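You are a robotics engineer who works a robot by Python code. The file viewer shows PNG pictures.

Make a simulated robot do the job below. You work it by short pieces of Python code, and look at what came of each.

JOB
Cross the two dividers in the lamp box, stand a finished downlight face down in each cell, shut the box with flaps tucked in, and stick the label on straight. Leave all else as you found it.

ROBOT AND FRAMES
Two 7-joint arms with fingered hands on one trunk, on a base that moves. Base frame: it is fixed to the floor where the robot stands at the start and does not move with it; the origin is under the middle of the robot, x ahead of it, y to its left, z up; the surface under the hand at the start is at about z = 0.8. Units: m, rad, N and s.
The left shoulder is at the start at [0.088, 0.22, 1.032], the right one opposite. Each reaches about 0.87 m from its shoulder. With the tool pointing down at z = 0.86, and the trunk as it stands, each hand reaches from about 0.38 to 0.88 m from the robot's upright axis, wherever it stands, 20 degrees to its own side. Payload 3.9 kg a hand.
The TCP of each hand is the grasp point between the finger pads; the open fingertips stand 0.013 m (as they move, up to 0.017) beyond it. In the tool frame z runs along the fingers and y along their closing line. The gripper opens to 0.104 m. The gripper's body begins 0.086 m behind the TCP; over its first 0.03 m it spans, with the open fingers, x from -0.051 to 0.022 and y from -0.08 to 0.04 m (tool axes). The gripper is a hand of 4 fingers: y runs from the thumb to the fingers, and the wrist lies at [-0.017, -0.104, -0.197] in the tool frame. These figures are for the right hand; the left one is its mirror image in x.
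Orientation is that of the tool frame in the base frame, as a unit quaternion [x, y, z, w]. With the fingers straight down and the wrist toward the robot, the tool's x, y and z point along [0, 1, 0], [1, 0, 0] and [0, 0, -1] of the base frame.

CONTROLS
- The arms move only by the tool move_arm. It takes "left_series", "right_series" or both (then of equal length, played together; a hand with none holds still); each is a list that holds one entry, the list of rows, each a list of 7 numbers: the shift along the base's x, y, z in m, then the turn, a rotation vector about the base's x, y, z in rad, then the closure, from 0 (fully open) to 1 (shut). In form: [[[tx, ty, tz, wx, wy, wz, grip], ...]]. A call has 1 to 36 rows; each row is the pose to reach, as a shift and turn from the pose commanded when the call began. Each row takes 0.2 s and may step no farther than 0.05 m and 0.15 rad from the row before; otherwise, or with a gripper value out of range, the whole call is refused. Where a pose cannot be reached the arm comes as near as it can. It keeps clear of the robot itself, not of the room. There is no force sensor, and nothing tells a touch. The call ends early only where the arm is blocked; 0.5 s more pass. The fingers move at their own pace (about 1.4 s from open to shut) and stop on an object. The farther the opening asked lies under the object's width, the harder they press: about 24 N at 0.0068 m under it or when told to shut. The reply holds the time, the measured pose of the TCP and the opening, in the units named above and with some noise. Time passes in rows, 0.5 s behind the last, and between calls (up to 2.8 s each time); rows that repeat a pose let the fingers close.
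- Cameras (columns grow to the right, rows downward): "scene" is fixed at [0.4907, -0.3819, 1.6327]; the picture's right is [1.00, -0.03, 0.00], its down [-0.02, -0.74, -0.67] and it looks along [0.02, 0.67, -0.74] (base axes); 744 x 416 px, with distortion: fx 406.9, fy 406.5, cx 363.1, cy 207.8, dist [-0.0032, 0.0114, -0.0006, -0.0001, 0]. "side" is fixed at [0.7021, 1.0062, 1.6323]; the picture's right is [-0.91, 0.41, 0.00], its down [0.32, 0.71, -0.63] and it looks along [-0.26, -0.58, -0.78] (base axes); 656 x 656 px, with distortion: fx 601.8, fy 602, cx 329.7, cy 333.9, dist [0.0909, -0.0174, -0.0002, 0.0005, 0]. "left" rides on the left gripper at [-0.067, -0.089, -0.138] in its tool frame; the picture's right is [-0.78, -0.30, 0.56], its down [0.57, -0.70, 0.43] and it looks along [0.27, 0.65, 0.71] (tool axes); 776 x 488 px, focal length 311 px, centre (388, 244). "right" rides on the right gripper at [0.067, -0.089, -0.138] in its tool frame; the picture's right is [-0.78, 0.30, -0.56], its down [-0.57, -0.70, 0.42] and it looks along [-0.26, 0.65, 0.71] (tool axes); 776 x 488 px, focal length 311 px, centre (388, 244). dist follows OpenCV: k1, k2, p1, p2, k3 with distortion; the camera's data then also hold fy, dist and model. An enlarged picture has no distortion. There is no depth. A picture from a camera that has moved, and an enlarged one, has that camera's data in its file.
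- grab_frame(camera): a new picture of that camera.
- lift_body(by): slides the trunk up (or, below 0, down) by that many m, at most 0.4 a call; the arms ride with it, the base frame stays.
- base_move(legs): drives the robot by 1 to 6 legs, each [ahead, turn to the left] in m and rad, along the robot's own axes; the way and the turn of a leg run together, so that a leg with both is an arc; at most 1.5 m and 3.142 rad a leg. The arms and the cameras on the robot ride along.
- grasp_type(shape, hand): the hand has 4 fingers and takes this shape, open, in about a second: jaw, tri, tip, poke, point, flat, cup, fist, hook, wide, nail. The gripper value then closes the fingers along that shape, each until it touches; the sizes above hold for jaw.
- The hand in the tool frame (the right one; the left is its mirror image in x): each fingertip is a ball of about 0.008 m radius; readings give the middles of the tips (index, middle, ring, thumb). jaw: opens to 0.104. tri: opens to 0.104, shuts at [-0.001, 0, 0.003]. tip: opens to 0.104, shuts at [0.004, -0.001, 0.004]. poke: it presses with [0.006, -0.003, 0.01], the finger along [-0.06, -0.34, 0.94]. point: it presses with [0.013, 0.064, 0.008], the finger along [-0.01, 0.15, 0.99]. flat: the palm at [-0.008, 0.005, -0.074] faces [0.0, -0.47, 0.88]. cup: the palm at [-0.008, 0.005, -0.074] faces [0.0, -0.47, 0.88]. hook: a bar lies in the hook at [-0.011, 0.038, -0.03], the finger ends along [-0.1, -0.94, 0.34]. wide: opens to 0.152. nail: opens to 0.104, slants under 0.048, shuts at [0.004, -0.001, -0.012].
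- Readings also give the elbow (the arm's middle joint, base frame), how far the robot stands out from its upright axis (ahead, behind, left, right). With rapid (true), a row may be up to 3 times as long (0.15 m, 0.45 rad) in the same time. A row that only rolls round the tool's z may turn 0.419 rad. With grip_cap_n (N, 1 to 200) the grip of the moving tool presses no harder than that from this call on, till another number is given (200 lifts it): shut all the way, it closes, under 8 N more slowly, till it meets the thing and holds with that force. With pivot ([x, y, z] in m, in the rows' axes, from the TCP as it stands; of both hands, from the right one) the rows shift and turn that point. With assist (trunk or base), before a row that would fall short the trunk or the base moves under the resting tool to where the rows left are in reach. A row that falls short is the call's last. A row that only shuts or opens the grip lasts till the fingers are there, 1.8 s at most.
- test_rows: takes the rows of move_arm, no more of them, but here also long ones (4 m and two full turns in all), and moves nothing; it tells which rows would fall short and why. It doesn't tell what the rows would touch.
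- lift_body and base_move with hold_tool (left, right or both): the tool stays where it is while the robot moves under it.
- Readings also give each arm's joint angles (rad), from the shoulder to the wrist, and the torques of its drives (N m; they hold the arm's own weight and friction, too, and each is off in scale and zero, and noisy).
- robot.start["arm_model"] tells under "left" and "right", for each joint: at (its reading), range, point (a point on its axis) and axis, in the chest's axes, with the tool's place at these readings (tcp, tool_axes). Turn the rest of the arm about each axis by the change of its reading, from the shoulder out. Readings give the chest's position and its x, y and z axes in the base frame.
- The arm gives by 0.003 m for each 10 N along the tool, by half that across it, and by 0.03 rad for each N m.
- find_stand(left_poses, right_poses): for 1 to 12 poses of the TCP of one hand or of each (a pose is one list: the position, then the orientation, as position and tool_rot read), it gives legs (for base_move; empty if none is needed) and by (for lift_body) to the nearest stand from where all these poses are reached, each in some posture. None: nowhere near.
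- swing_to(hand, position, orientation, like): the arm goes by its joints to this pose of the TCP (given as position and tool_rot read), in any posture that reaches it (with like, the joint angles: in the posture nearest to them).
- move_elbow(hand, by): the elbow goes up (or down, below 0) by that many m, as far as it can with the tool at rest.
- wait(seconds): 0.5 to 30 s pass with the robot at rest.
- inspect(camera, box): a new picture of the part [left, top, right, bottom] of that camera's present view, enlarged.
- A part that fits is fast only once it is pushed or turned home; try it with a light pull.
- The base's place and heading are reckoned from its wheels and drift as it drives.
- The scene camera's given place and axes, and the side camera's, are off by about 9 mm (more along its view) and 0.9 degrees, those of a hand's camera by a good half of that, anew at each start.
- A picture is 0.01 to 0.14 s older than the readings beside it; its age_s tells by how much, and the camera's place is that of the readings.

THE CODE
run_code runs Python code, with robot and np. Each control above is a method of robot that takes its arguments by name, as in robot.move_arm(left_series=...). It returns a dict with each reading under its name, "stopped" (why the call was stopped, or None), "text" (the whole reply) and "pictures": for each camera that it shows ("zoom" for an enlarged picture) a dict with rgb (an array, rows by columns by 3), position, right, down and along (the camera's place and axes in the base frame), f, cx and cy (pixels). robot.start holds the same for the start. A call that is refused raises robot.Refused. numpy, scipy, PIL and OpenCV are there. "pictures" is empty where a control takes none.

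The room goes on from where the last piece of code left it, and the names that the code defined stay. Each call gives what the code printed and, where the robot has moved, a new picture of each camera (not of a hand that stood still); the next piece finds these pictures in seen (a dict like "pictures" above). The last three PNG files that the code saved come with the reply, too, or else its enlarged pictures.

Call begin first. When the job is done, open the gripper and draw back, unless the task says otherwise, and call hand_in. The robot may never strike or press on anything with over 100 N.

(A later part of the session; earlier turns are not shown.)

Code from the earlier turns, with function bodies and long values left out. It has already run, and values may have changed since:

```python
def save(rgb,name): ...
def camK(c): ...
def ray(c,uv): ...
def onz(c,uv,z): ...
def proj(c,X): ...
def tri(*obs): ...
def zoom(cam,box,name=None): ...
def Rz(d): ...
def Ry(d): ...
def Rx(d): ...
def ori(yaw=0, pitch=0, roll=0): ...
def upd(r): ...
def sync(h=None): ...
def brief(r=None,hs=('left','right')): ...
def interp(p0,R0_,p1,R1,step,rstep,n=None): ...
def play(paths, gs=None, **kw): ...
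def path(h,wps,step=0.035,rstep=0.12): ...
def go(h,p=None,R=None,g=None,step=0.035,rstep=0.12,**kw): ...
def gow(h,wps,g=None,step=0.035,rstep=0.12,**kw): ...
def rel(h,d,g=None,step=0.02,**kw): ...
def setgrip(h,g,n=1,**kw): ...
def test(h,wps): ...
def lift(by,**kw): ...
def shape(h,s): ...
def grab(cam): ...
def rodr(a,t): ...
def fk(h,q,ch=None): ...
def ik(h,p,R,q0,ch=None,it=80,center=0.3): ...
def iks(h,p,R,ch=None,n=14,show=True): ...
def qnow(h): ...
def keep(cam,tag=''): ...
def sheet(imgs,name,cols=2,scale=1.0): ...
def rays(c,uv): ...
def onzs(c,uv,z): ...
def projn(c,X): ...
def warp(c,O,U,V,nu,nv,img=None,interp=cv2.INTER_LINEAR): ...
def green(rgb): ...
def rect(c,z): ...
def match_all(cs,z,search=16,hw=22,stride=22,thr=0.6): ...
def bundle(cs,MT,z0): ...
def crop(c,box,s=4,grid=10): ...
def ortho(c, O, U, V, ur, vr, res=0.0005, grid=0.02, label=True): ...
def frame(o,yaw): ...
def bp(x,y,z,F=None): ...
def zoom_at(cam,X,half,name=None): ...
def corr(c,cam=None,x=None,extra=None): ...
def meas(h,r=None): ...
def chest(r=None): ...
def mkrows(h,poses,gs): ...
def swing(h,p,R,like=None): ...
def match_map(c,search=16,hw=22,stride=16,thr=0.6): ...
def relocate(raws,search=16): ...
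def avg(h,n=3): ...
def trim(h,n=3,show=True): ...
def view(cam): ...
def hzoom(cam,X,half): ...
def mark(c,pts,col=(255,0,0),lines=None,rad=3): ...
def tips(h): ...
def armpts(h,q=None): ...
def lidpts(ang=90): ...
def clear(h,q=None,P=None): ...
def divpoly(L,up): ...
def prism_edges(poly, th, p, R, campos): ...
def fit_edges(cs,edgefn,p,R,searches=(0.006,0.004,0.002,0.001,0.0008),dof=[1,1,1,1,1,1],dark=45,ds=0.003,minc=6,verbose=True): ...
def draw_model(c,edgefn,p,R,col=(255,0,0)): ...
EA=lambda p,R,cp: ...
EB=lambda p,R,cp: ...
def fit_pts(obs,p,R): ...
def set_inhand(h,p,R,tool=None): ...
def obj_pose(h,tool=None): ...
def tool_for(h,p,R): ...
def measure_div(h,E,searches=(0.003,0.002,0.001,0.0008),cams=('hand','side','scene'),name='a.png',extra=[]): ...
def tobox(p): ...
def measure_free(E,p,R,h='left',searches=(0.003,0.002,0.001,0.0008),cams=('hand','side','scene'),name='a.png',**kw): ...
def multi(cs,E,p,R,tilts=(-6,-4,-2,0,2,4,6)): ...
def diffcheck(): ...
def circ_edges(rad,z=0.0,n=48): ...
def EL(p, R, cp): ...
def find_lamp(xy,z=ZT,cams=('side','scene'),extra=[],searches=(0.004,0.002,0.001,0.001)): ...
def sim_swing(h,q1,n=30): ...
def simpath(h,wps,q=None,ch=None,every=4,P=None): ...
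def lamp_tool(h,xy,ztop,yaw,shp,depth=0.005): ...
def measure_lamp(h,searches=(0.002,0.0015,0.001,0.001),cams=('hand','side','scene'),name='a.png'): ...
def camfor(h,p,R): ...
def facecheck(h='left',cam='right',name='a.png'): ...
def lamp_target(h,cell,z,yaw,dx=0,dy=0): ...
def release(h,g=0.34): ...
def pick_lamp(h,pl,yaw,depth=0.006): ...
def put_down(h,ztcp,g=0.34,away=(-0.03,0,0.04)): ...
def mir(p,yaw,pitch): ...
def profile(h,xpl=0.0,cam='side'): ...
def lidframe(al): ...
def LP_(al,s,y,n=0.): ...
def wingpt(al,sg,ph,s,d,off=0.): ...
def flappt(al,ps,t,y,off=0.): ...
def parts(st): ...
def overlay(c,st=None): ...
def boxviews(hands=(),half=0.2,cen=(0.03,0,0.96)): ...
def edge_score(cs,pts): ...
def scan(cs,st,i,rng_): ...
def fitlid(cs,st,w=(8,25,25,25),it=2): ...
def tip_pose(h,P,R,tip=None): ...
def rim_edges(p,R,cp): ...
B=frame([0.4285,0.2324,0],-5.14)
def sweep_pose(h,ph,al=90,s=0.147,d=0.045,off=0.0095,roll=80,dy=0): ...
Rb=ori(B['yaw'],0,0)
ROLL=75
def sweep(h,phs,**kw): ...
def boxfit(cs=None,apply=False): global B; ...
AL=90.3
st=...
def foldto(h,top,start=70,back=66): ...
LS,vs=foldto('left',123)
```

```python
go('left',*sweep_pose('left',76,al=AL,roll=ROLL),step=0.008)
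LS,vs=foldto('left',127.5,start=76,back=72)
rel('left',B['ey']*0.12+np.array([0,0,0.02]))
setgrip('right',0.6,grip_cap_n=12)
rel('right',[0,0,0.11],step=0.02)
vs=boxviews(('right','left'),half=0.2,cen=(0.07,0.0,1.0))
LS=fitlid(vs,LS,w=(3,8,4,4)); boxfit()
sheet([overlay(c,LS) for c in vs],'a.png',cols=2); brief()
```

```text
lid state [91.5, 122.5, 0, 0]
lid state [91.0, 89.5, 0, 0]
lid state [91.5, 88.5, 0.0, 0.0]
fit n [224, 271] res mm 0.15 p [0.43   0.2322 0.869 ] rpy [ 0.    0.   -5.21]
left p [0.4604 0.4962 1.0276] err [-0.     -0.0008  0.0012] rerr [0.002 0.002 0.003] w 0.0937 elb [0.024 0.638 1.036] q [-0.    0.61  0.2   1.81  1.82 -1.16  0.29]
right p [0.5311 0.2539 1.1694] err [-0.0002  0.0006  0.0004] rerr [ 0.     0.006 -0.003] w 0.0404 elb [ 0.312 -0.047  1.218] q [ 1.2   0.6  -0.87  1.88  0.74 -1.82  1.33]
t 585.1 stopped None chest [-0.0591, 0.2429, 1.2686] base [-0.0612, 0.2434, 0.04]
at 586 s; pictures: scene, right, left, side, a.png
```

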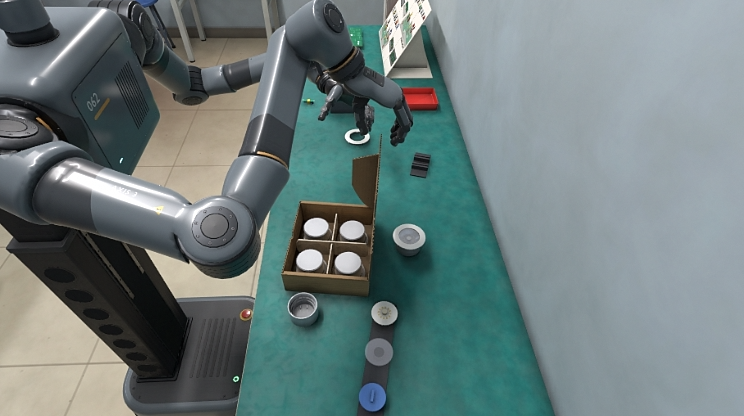

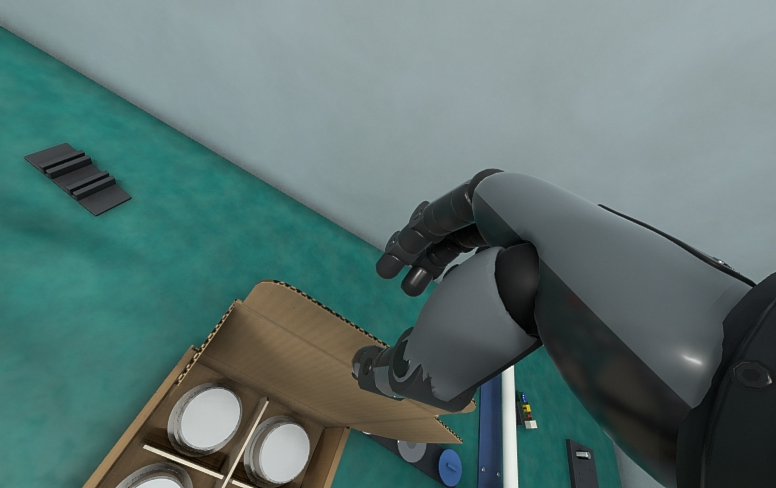

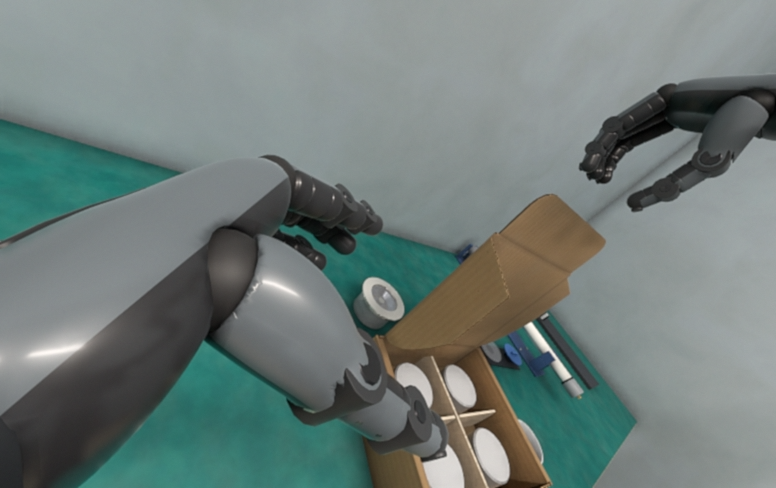

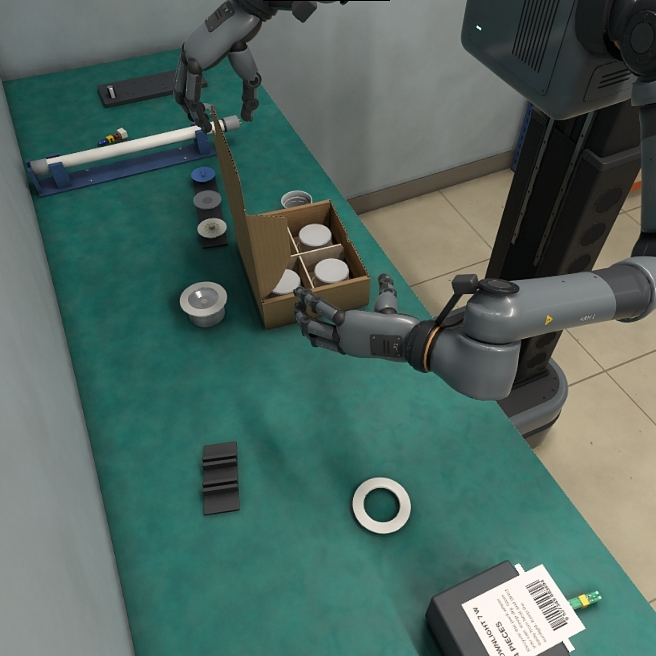

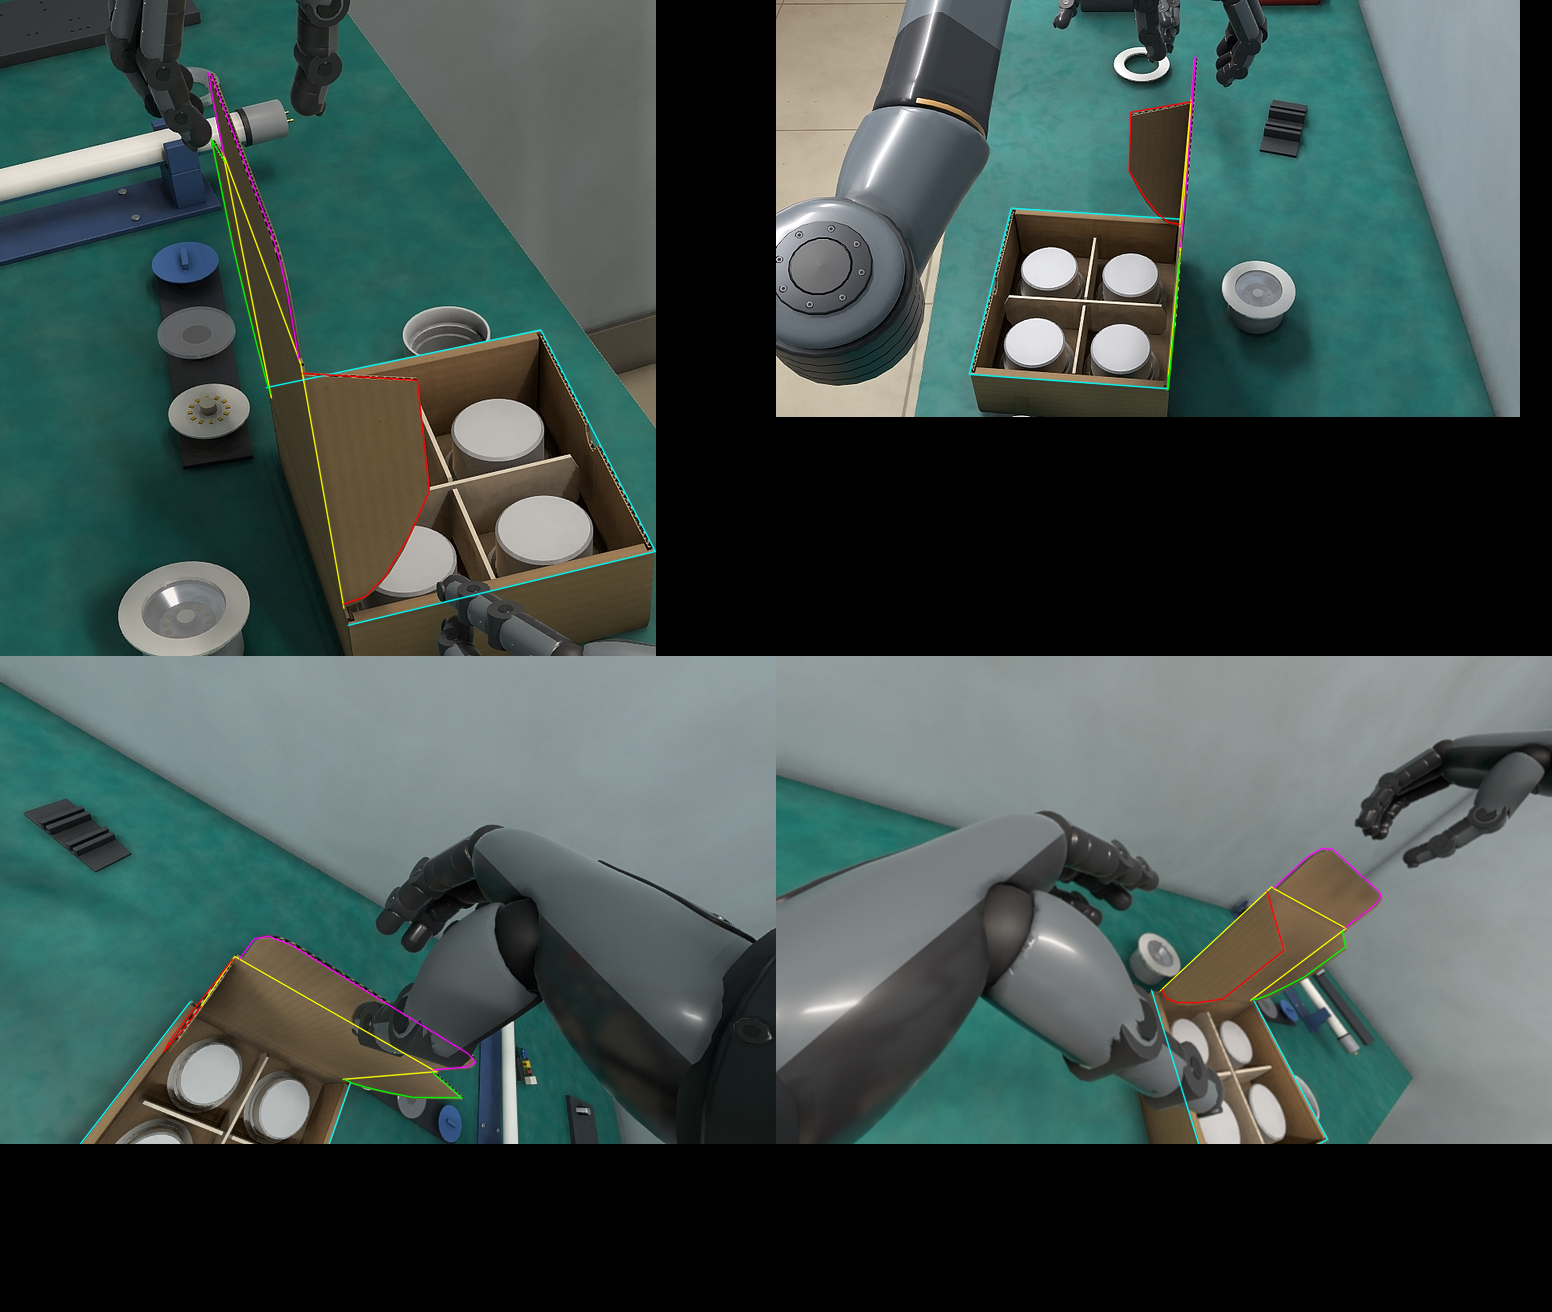

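```python
AL=91.3
p0,RR=sweep_pose('right',0,al=AL,off=0.04,roll=ROLL)
wR=[(np.array([0.50,0.02,1.19]),ori(B['yaw'],0,30)),(p0-B['ey']*0.09+[0,0,0.03],RR),(p0,RR)]
q=simpath('right',wR+[sweep_pose('right',ph,al=AL,roll=ROLL) for ph in range(0,131,26)],every=3)
pbl=LP_(AL,0.189,-0.03)
wL=[(np.array([0.47,0.48,1.19]),ori(B['yaw'],0,-30)),(pbl+[0,0,0.11],Rb),(pbl,Rb)]
q=simpath('left',wL,every=3)
```

```text
[0.527 0.22  1.172] e 0.000 mg 0.27 [ 1.14  0.75 -0.83  2.    0.82 -1.74  1.36] [0.265 0.196 0.192 0.21  0.148 0.192]
[0.513 0.12  1.181] e 0.000 mg 0.29 [ 0.86  1.18 -0.58  2.23  1.05 -1.41  1.33] [0.39  0.316 0.225 0.22  0.159 0.21 ]
[0.5  0.02 1.19] e 0.000 mg 0.28 [ 0.32  1.52 -0.09  2.23  1.41 -1.    1.13] [0.466 0.428 0.277 0.272 0.224 0.249]
[0.495 0.004 1.124] e 0.000 mg 0.33 [-0.06  1.31  0.09  2.18  1.51 -0.73  0.93] [0.473 0.429 0.266 0.261 0.199 0.233]
[ 0.491 -0.012  1.057] e 0.000 mg 0.52 [-0.15  0.95  0.13  2.    1.81 -0.73  0.5 ] [0.475 0.414 0.248 0.243 0.18  0.223]
[0.495 0.043 1.015] e 0.000 mg 0.55 [-0.11  0.75  0.02  1.96  1.73 -0.69  0.44] [0.467 0.382 0.195 0.19  0.126 0.166]
[0.446 0.078 1.006] e 0.000 mg 0.37 [-0.26  0.71 -0.02  2.14  1.61 -0.61  0.5 ] [0.478 0.413 0.207 0.2   0.131 0.178]
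[0.416 0.127 1.007] e 0.000 mg 0.23 [-0.33  0.68 -0.15  2.28  1.35 -0.52  0.66] [0.479 0.425 0.216 0.198 0.133 0.189]
[0.423 0.146 1.007] e 0.000 mg 0.24 [-0.29  0.65 -0.21  2.27  1.23 -0.51  0.74] [0.478 0.411 0.206 0.183 0.12  0.179]
worst clear 0.1 margin 0.23252136248341637
[0.462 0.495 1.05 ] e 0.000 mg 0.61 [ 0.01  0.68  0.19  1.9   1.74 -1.14  0.37] [0.505 0.433 0.307 0.302 0.234 0.276]
[0.466 0.487 1.12 ] e 0.000 mg 0.41 [ 0.11  0.92  0.15  2.1   1.54 -1.17  0.63] [0.507 0.438 0.326 0.32  0.25  0.292]
[0.47 0.48 1.19] e 0.000 mg 0.33 [ 0.36  1.18  0.03  2.18  1.45 -1.28  0.81] [0.501 0.446 0.339 0.334 0.28  0.302]
[0.489 0.384 1.183] e 0.000 mg 0.29 [ 0.78  1.15 -0.46  2.22  1.19 -1.32  1.08] [0.461 0.383 0.27  0.265 0.2   0.239]
[0.509 0.289 1.176] e 0.000 mg 0.42 [ 1.16  0.92 -0.86  2.09  1.01 -1.46  1.25] [0.377 0.296 0.232 0.226 0.157 0.21 ]
[0.528 0.193 1.169] e 0.000 mg 0.49 [ 1.48  0.63 -1.15  1.82  0.98 -1.52  1.33] [0.304 0.229 0.211 0.206 0.146 0.183]
[0.528 0.193 1.086] e 0.000 mg 0.63 [ 1.42  0.64 -1.32  1.83  0.87 -1.38  1.43] [0.3   0.207 0.15  0.14  0.069 0.112]
[0.528 0.193 1.059] e 0.000 mg 0.66 [ 1.39  0.63 -1.36  1.82  0.82 -1.34  1.46] [0.296 0.199 0.133 0.118 0.045 0.092]
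worst clear 0.045 margin 0.2875085432947464
at 586 s; pictures: none, as the robot has not moved
```

```python
gow('right',wR[:2],g=0.0)
gow('left',wL[:2],g=0.45); trim('left')
go('left',LP_(AL,0.197,-0.03),Rb,step=0.02)
setgrip('left',0.88,grip_cap_n=4)
go('left',LP_(AL,0.189,-0.03),Rb,step=0.01); trim('left')
brief(); print(tobox(tips('left')))
vs=boxviews(('right','left'),half=0.18,cen=(0.07,-0.04,1.0))
sheet([overlay(c,LS) for c in vs],'a.png',cols=2)
```

```text
trim left [ 2.3 -2.3  2. ]
trim left [-2.2  0.7 -1.1]
left p [0.5289 0.195  1.059 ] err [0.0007 0.0017 0.    ] rerr [ 0.001  0.001 -0.   ] w 0.0144 elb [0.286 0.542 1.192] q [ 1.16  0.52 -1.12  1.79  0.65 -1.5   1.28]
right p [ 0.4879 -0.0183  1.0343] err [-0.0013 -0.0012 -0.0009] rerr [ 0.003 -0.005  0.   ] w 0.1037 elb [ 0.024 -0.13   1.018] q [-0.09  0.52  0.31  1.92  1.64 -1.05  0.42]
t 603.9 stopped None chest [-0.0577, 0.2426, 1.2654] base [-0.0612, 0.2434, 0.04]
[[ 0.1172 -0.0369  1.0548]
 [ 0.1169 -0.0172  1.0552]
 [ 0.1171  0.0029  1.0586]
 [ 0.0884 -0.0282  1.0575]]
at 604 s; pictures: scene, right, left, side, a.png
```

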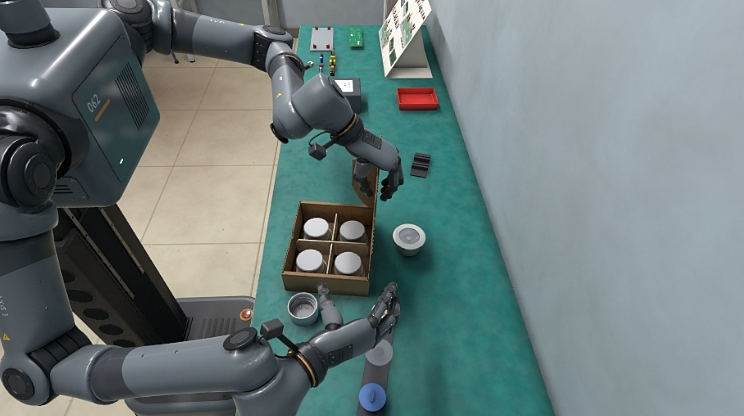

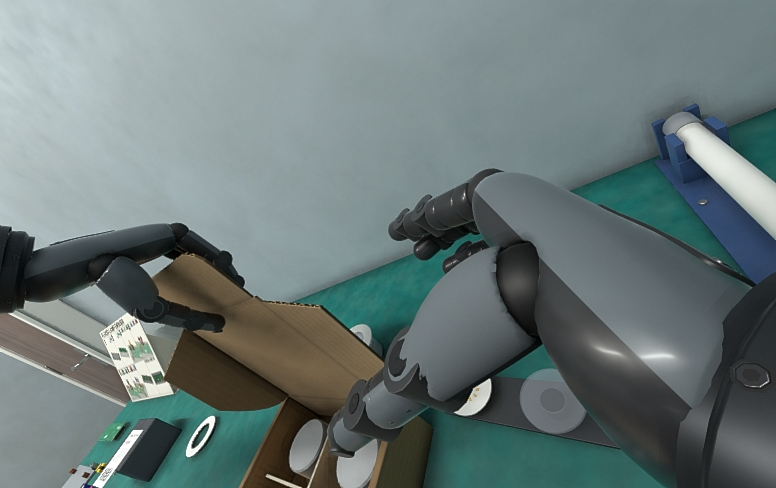

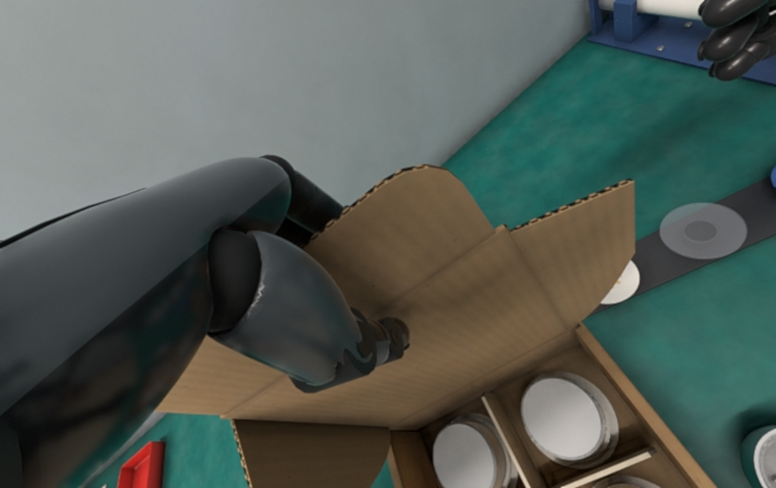

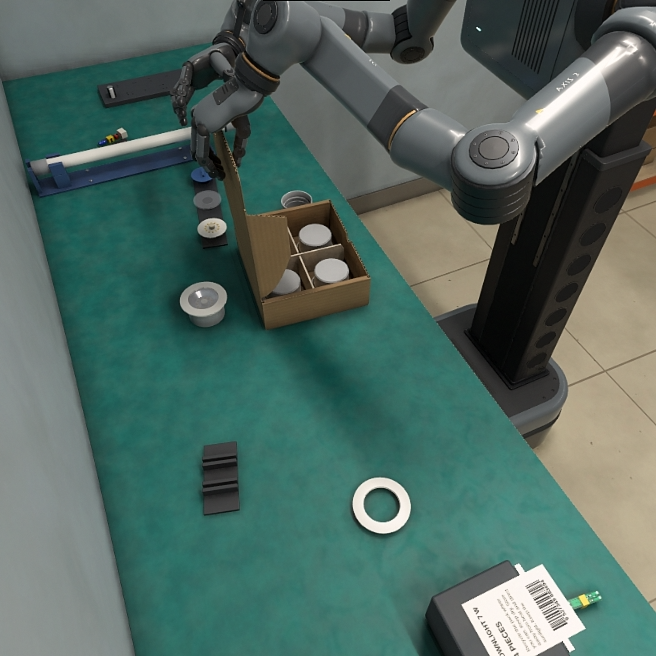

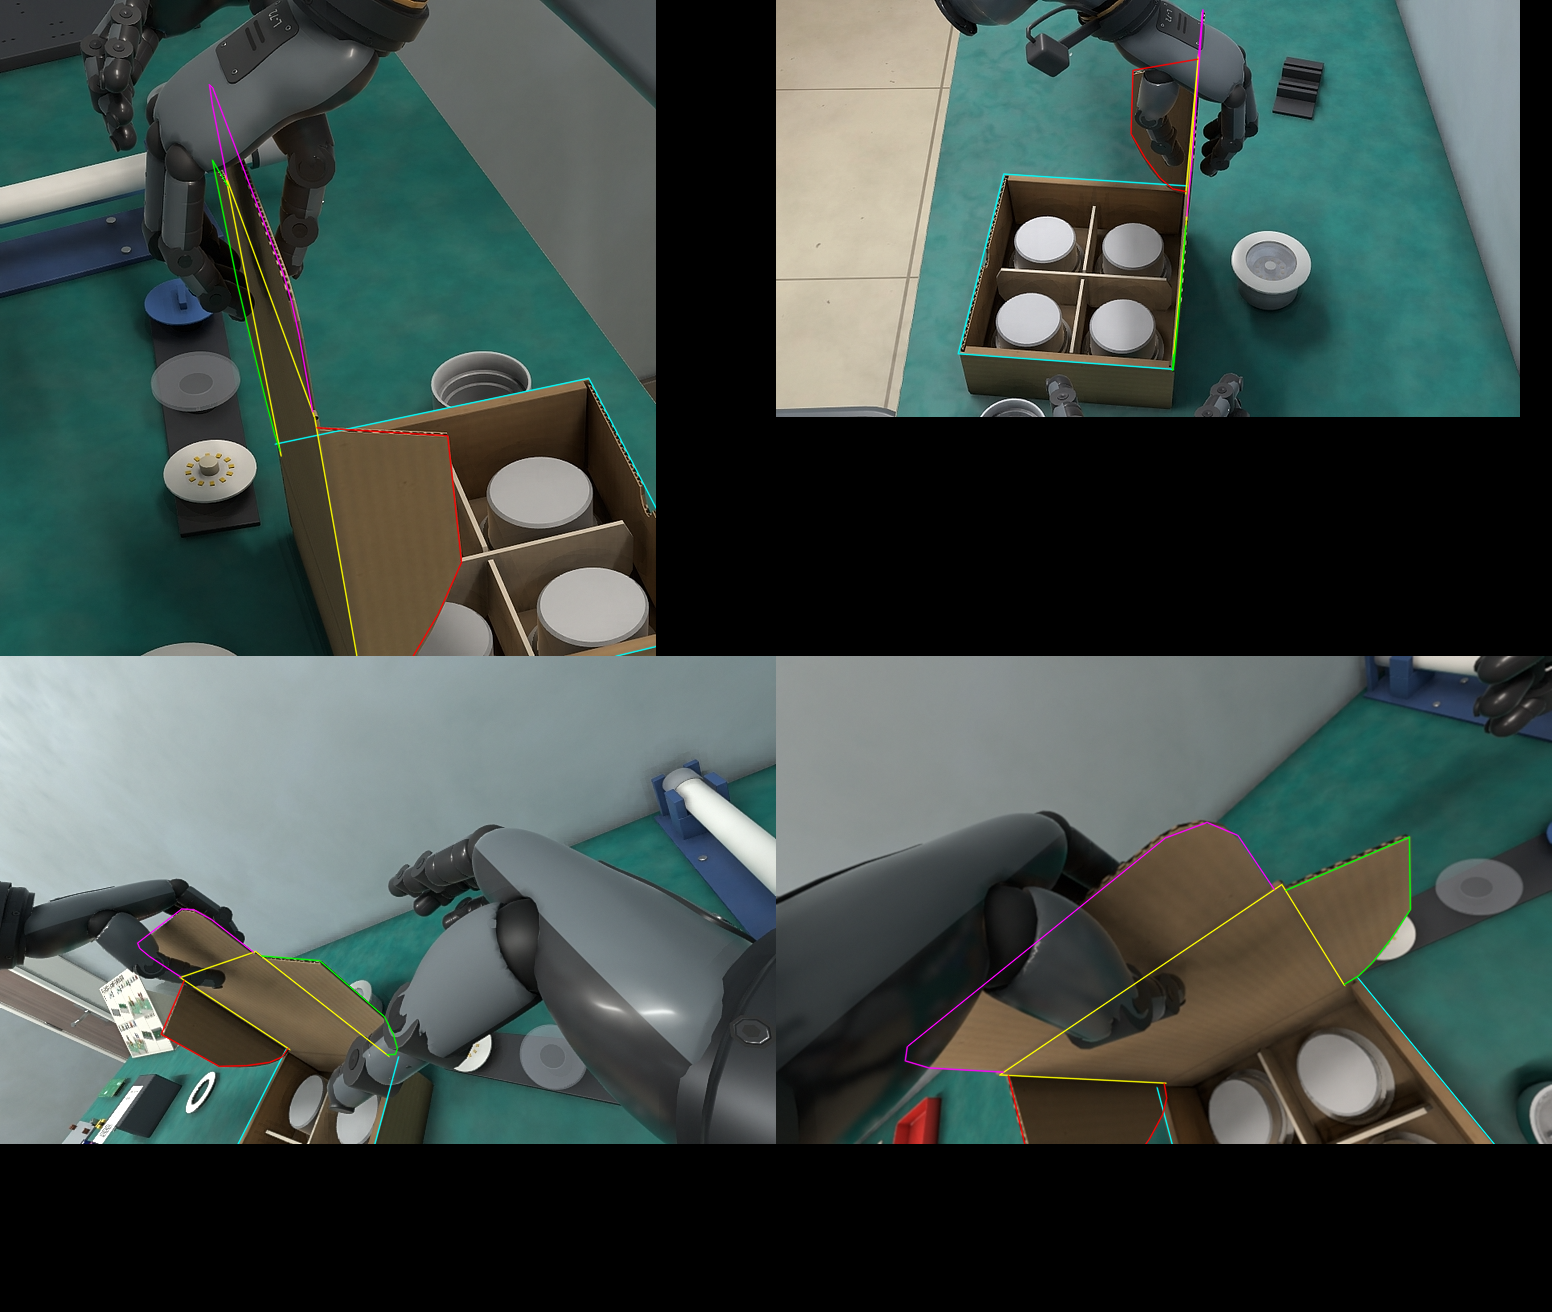

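```python
setgrip('left',0.95,grip_cap_n=4); setgrip('left',1.0,n=2,grip_cap_n=4)
go('right',p0,RR,step=0.02); trim('right')
print(tobox(tips('right')))
go('right',*sweep_pose('right',0,al=AL,off=0.012,roll=ROLL),step=0.008)
AL=90.5
sweep('right',np.arange(0,41,5))
vs=boxviews(('right','left'),half=0.18,cen=(0.07,-0.04,1.0))
LS=fitlid(vs,[91,88.5,43,0],w=(2,3,15,0)); boxfit()
sheet([overlay(c,LS) for c in vs],'a.png',cols=2)
```

```text
trim right [-0.2 -1.3  1.6]
[[ 0.1413 -0.1472  1.015 ]
 [ 0.1425 -0.1513  0.9928]
 [ 0.1421 -0.1621  0.9707]
 [ 0.0221 -0.1513  1.0043]]
lid state [91.0, 88.5, 40.0, 0]
fit n [228, 202] res mm 0.22 p [0.4281 0.2324 0.869 ] rpy [ 0.   0.  -5.1]
at 613 s; pictures: scene, right, left, side, a.png
```

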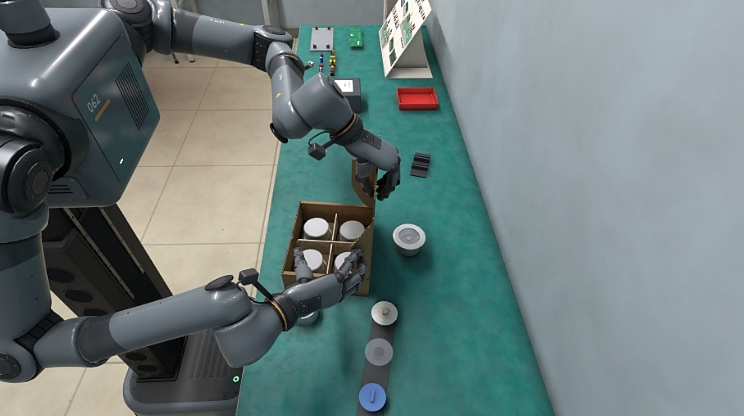

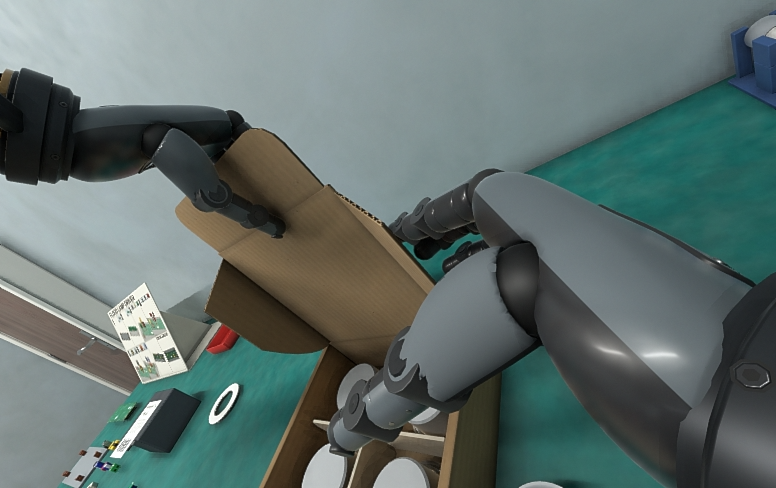

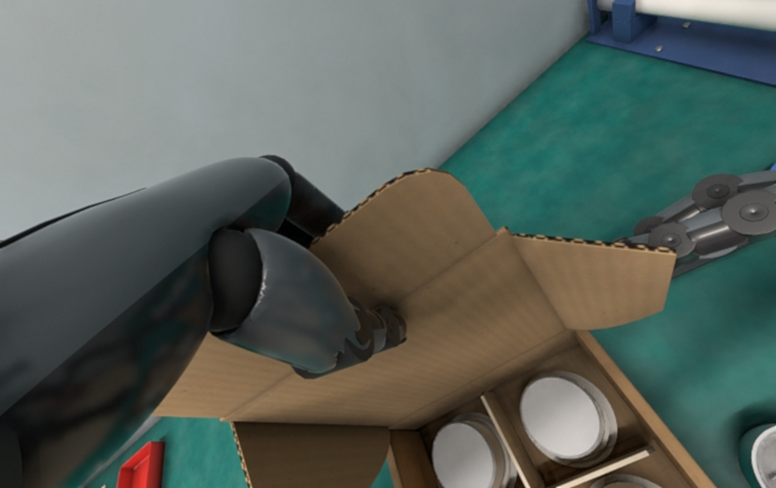

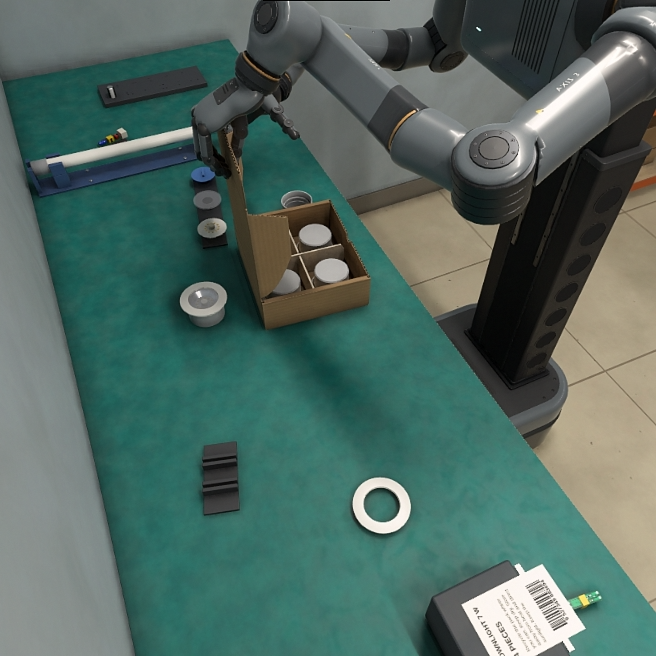

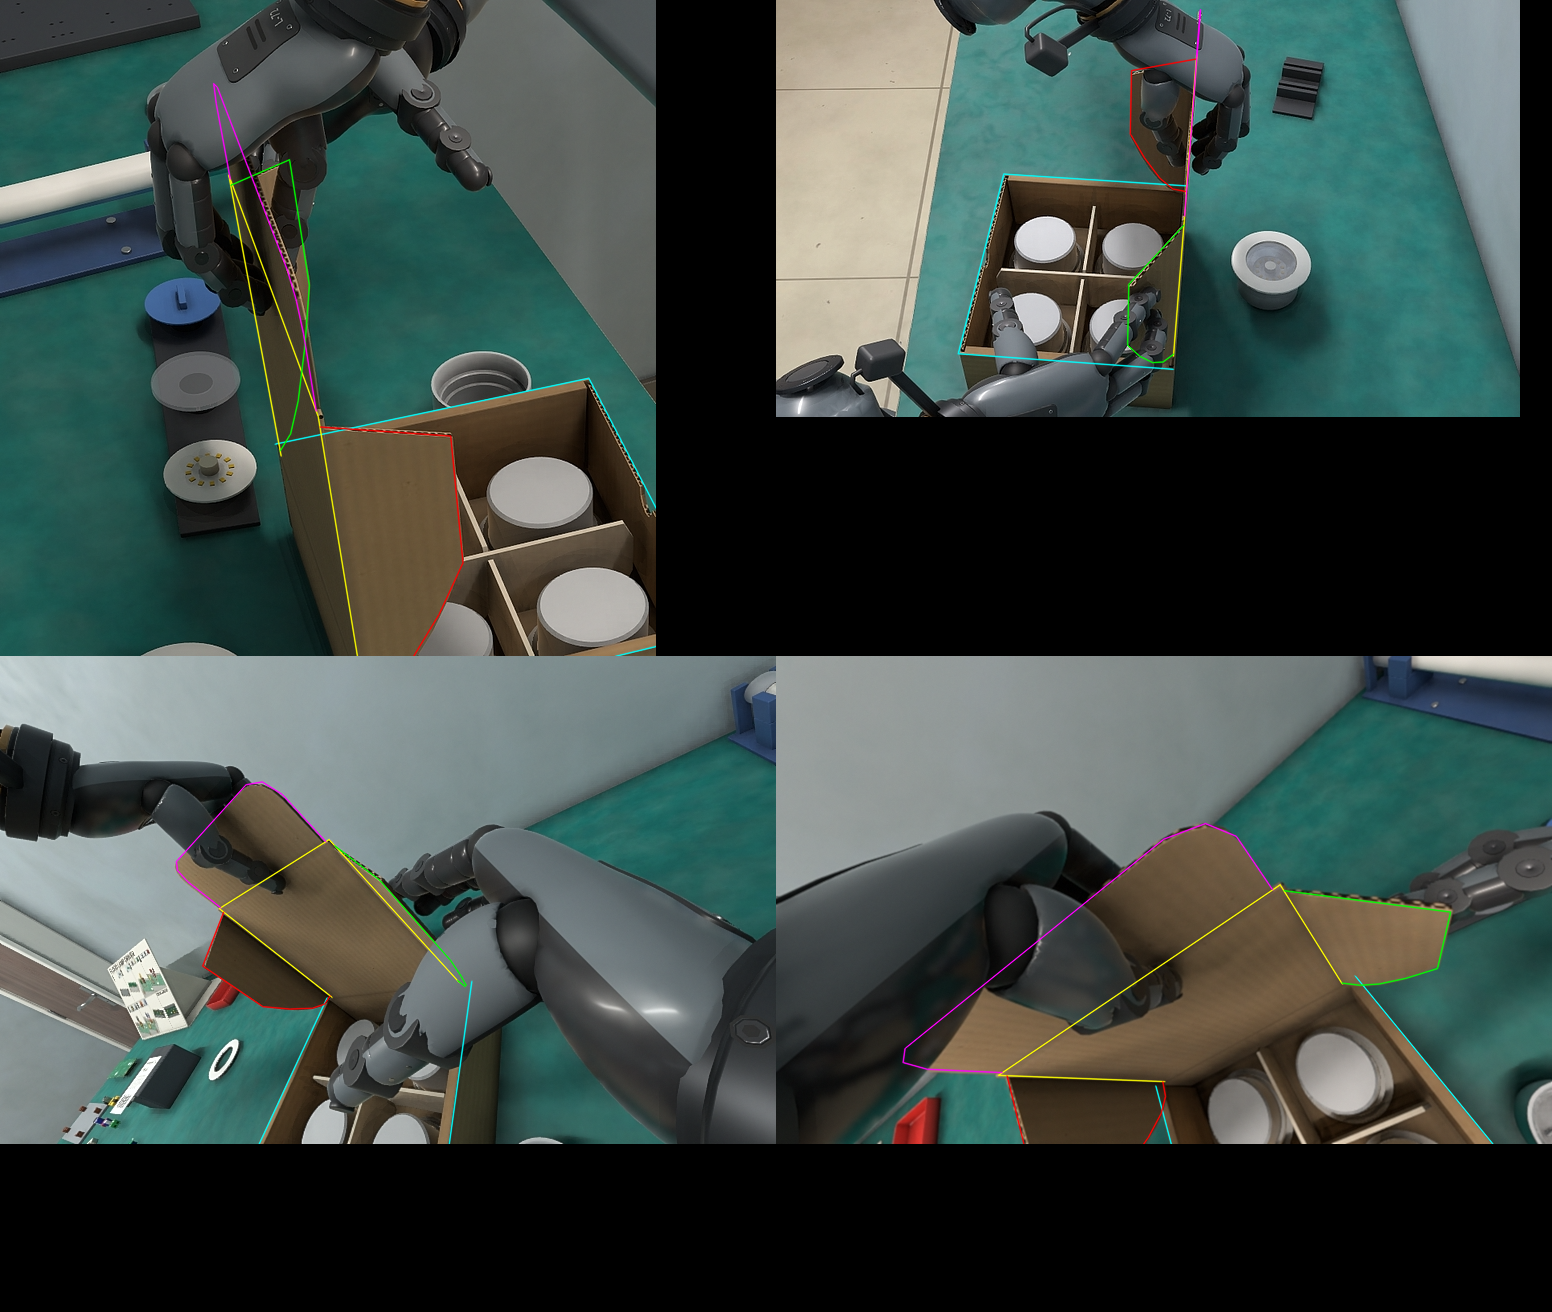

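```python
AL=90.8
LS,vs=foldto('right',122,start=45,back=70); boxfit()
sheet([overlay(c,LS) for c in vs],'a.png',cols=2)
```

```text
lid state [91.5, 88.5, 119.0, 0]
lid state [91.5, 88.5, 79.0, 0]
fit n [225, 202] res mm 0.23 p [0.4282 0.2324 0.869 ] rpy [ 0.   0.  -5.1]
at 620 s; pictures: scene, right, side, a.png
```

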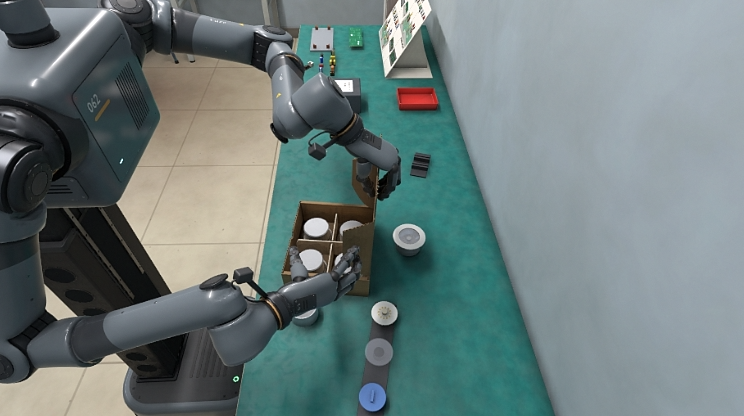

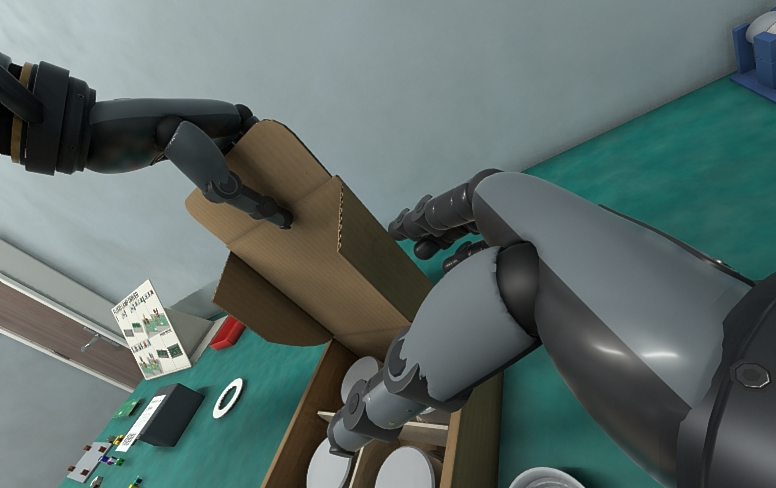

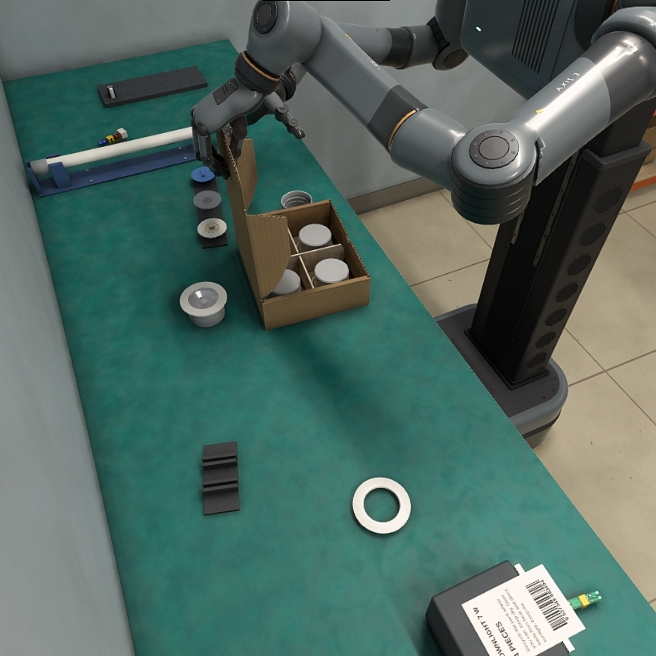

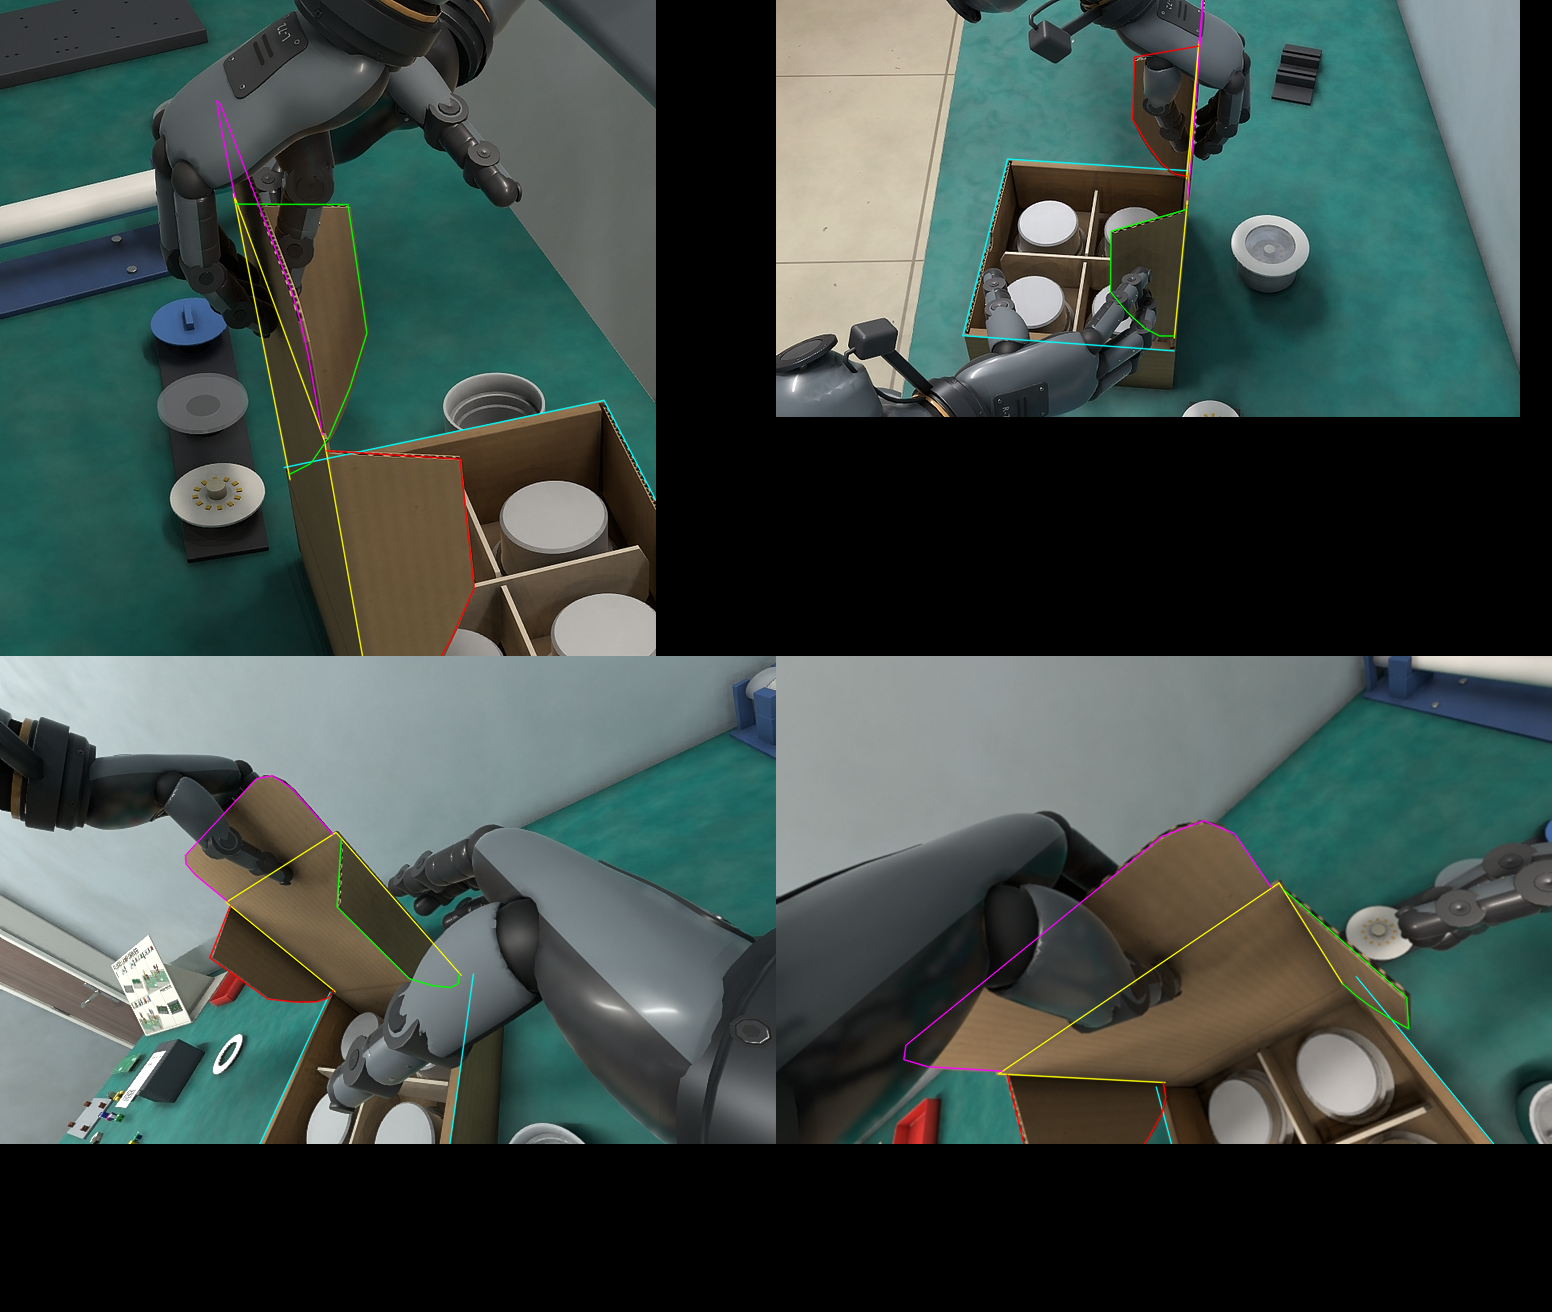

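```python
go('right',*sweep_pose('right',74,al=AL,roll=ROLL),step=0.008)
LS,vs=foldto('right',131,start=74,back=72); boxfit()
sheet([overlay(c,LS) for c in vs],'a.png',cols=2)
```

```text
lid state [91.5, 88.5, 128.0, 0]
lid state [91.5, 88.5, 88.0, 0]
fit n [225, 194] res mm 0.23 p [0.4282 0.2325 0.869 ] rpy [ 0.    0.   -5.09]
at 627 s; pictures: scene, side, a.png
```

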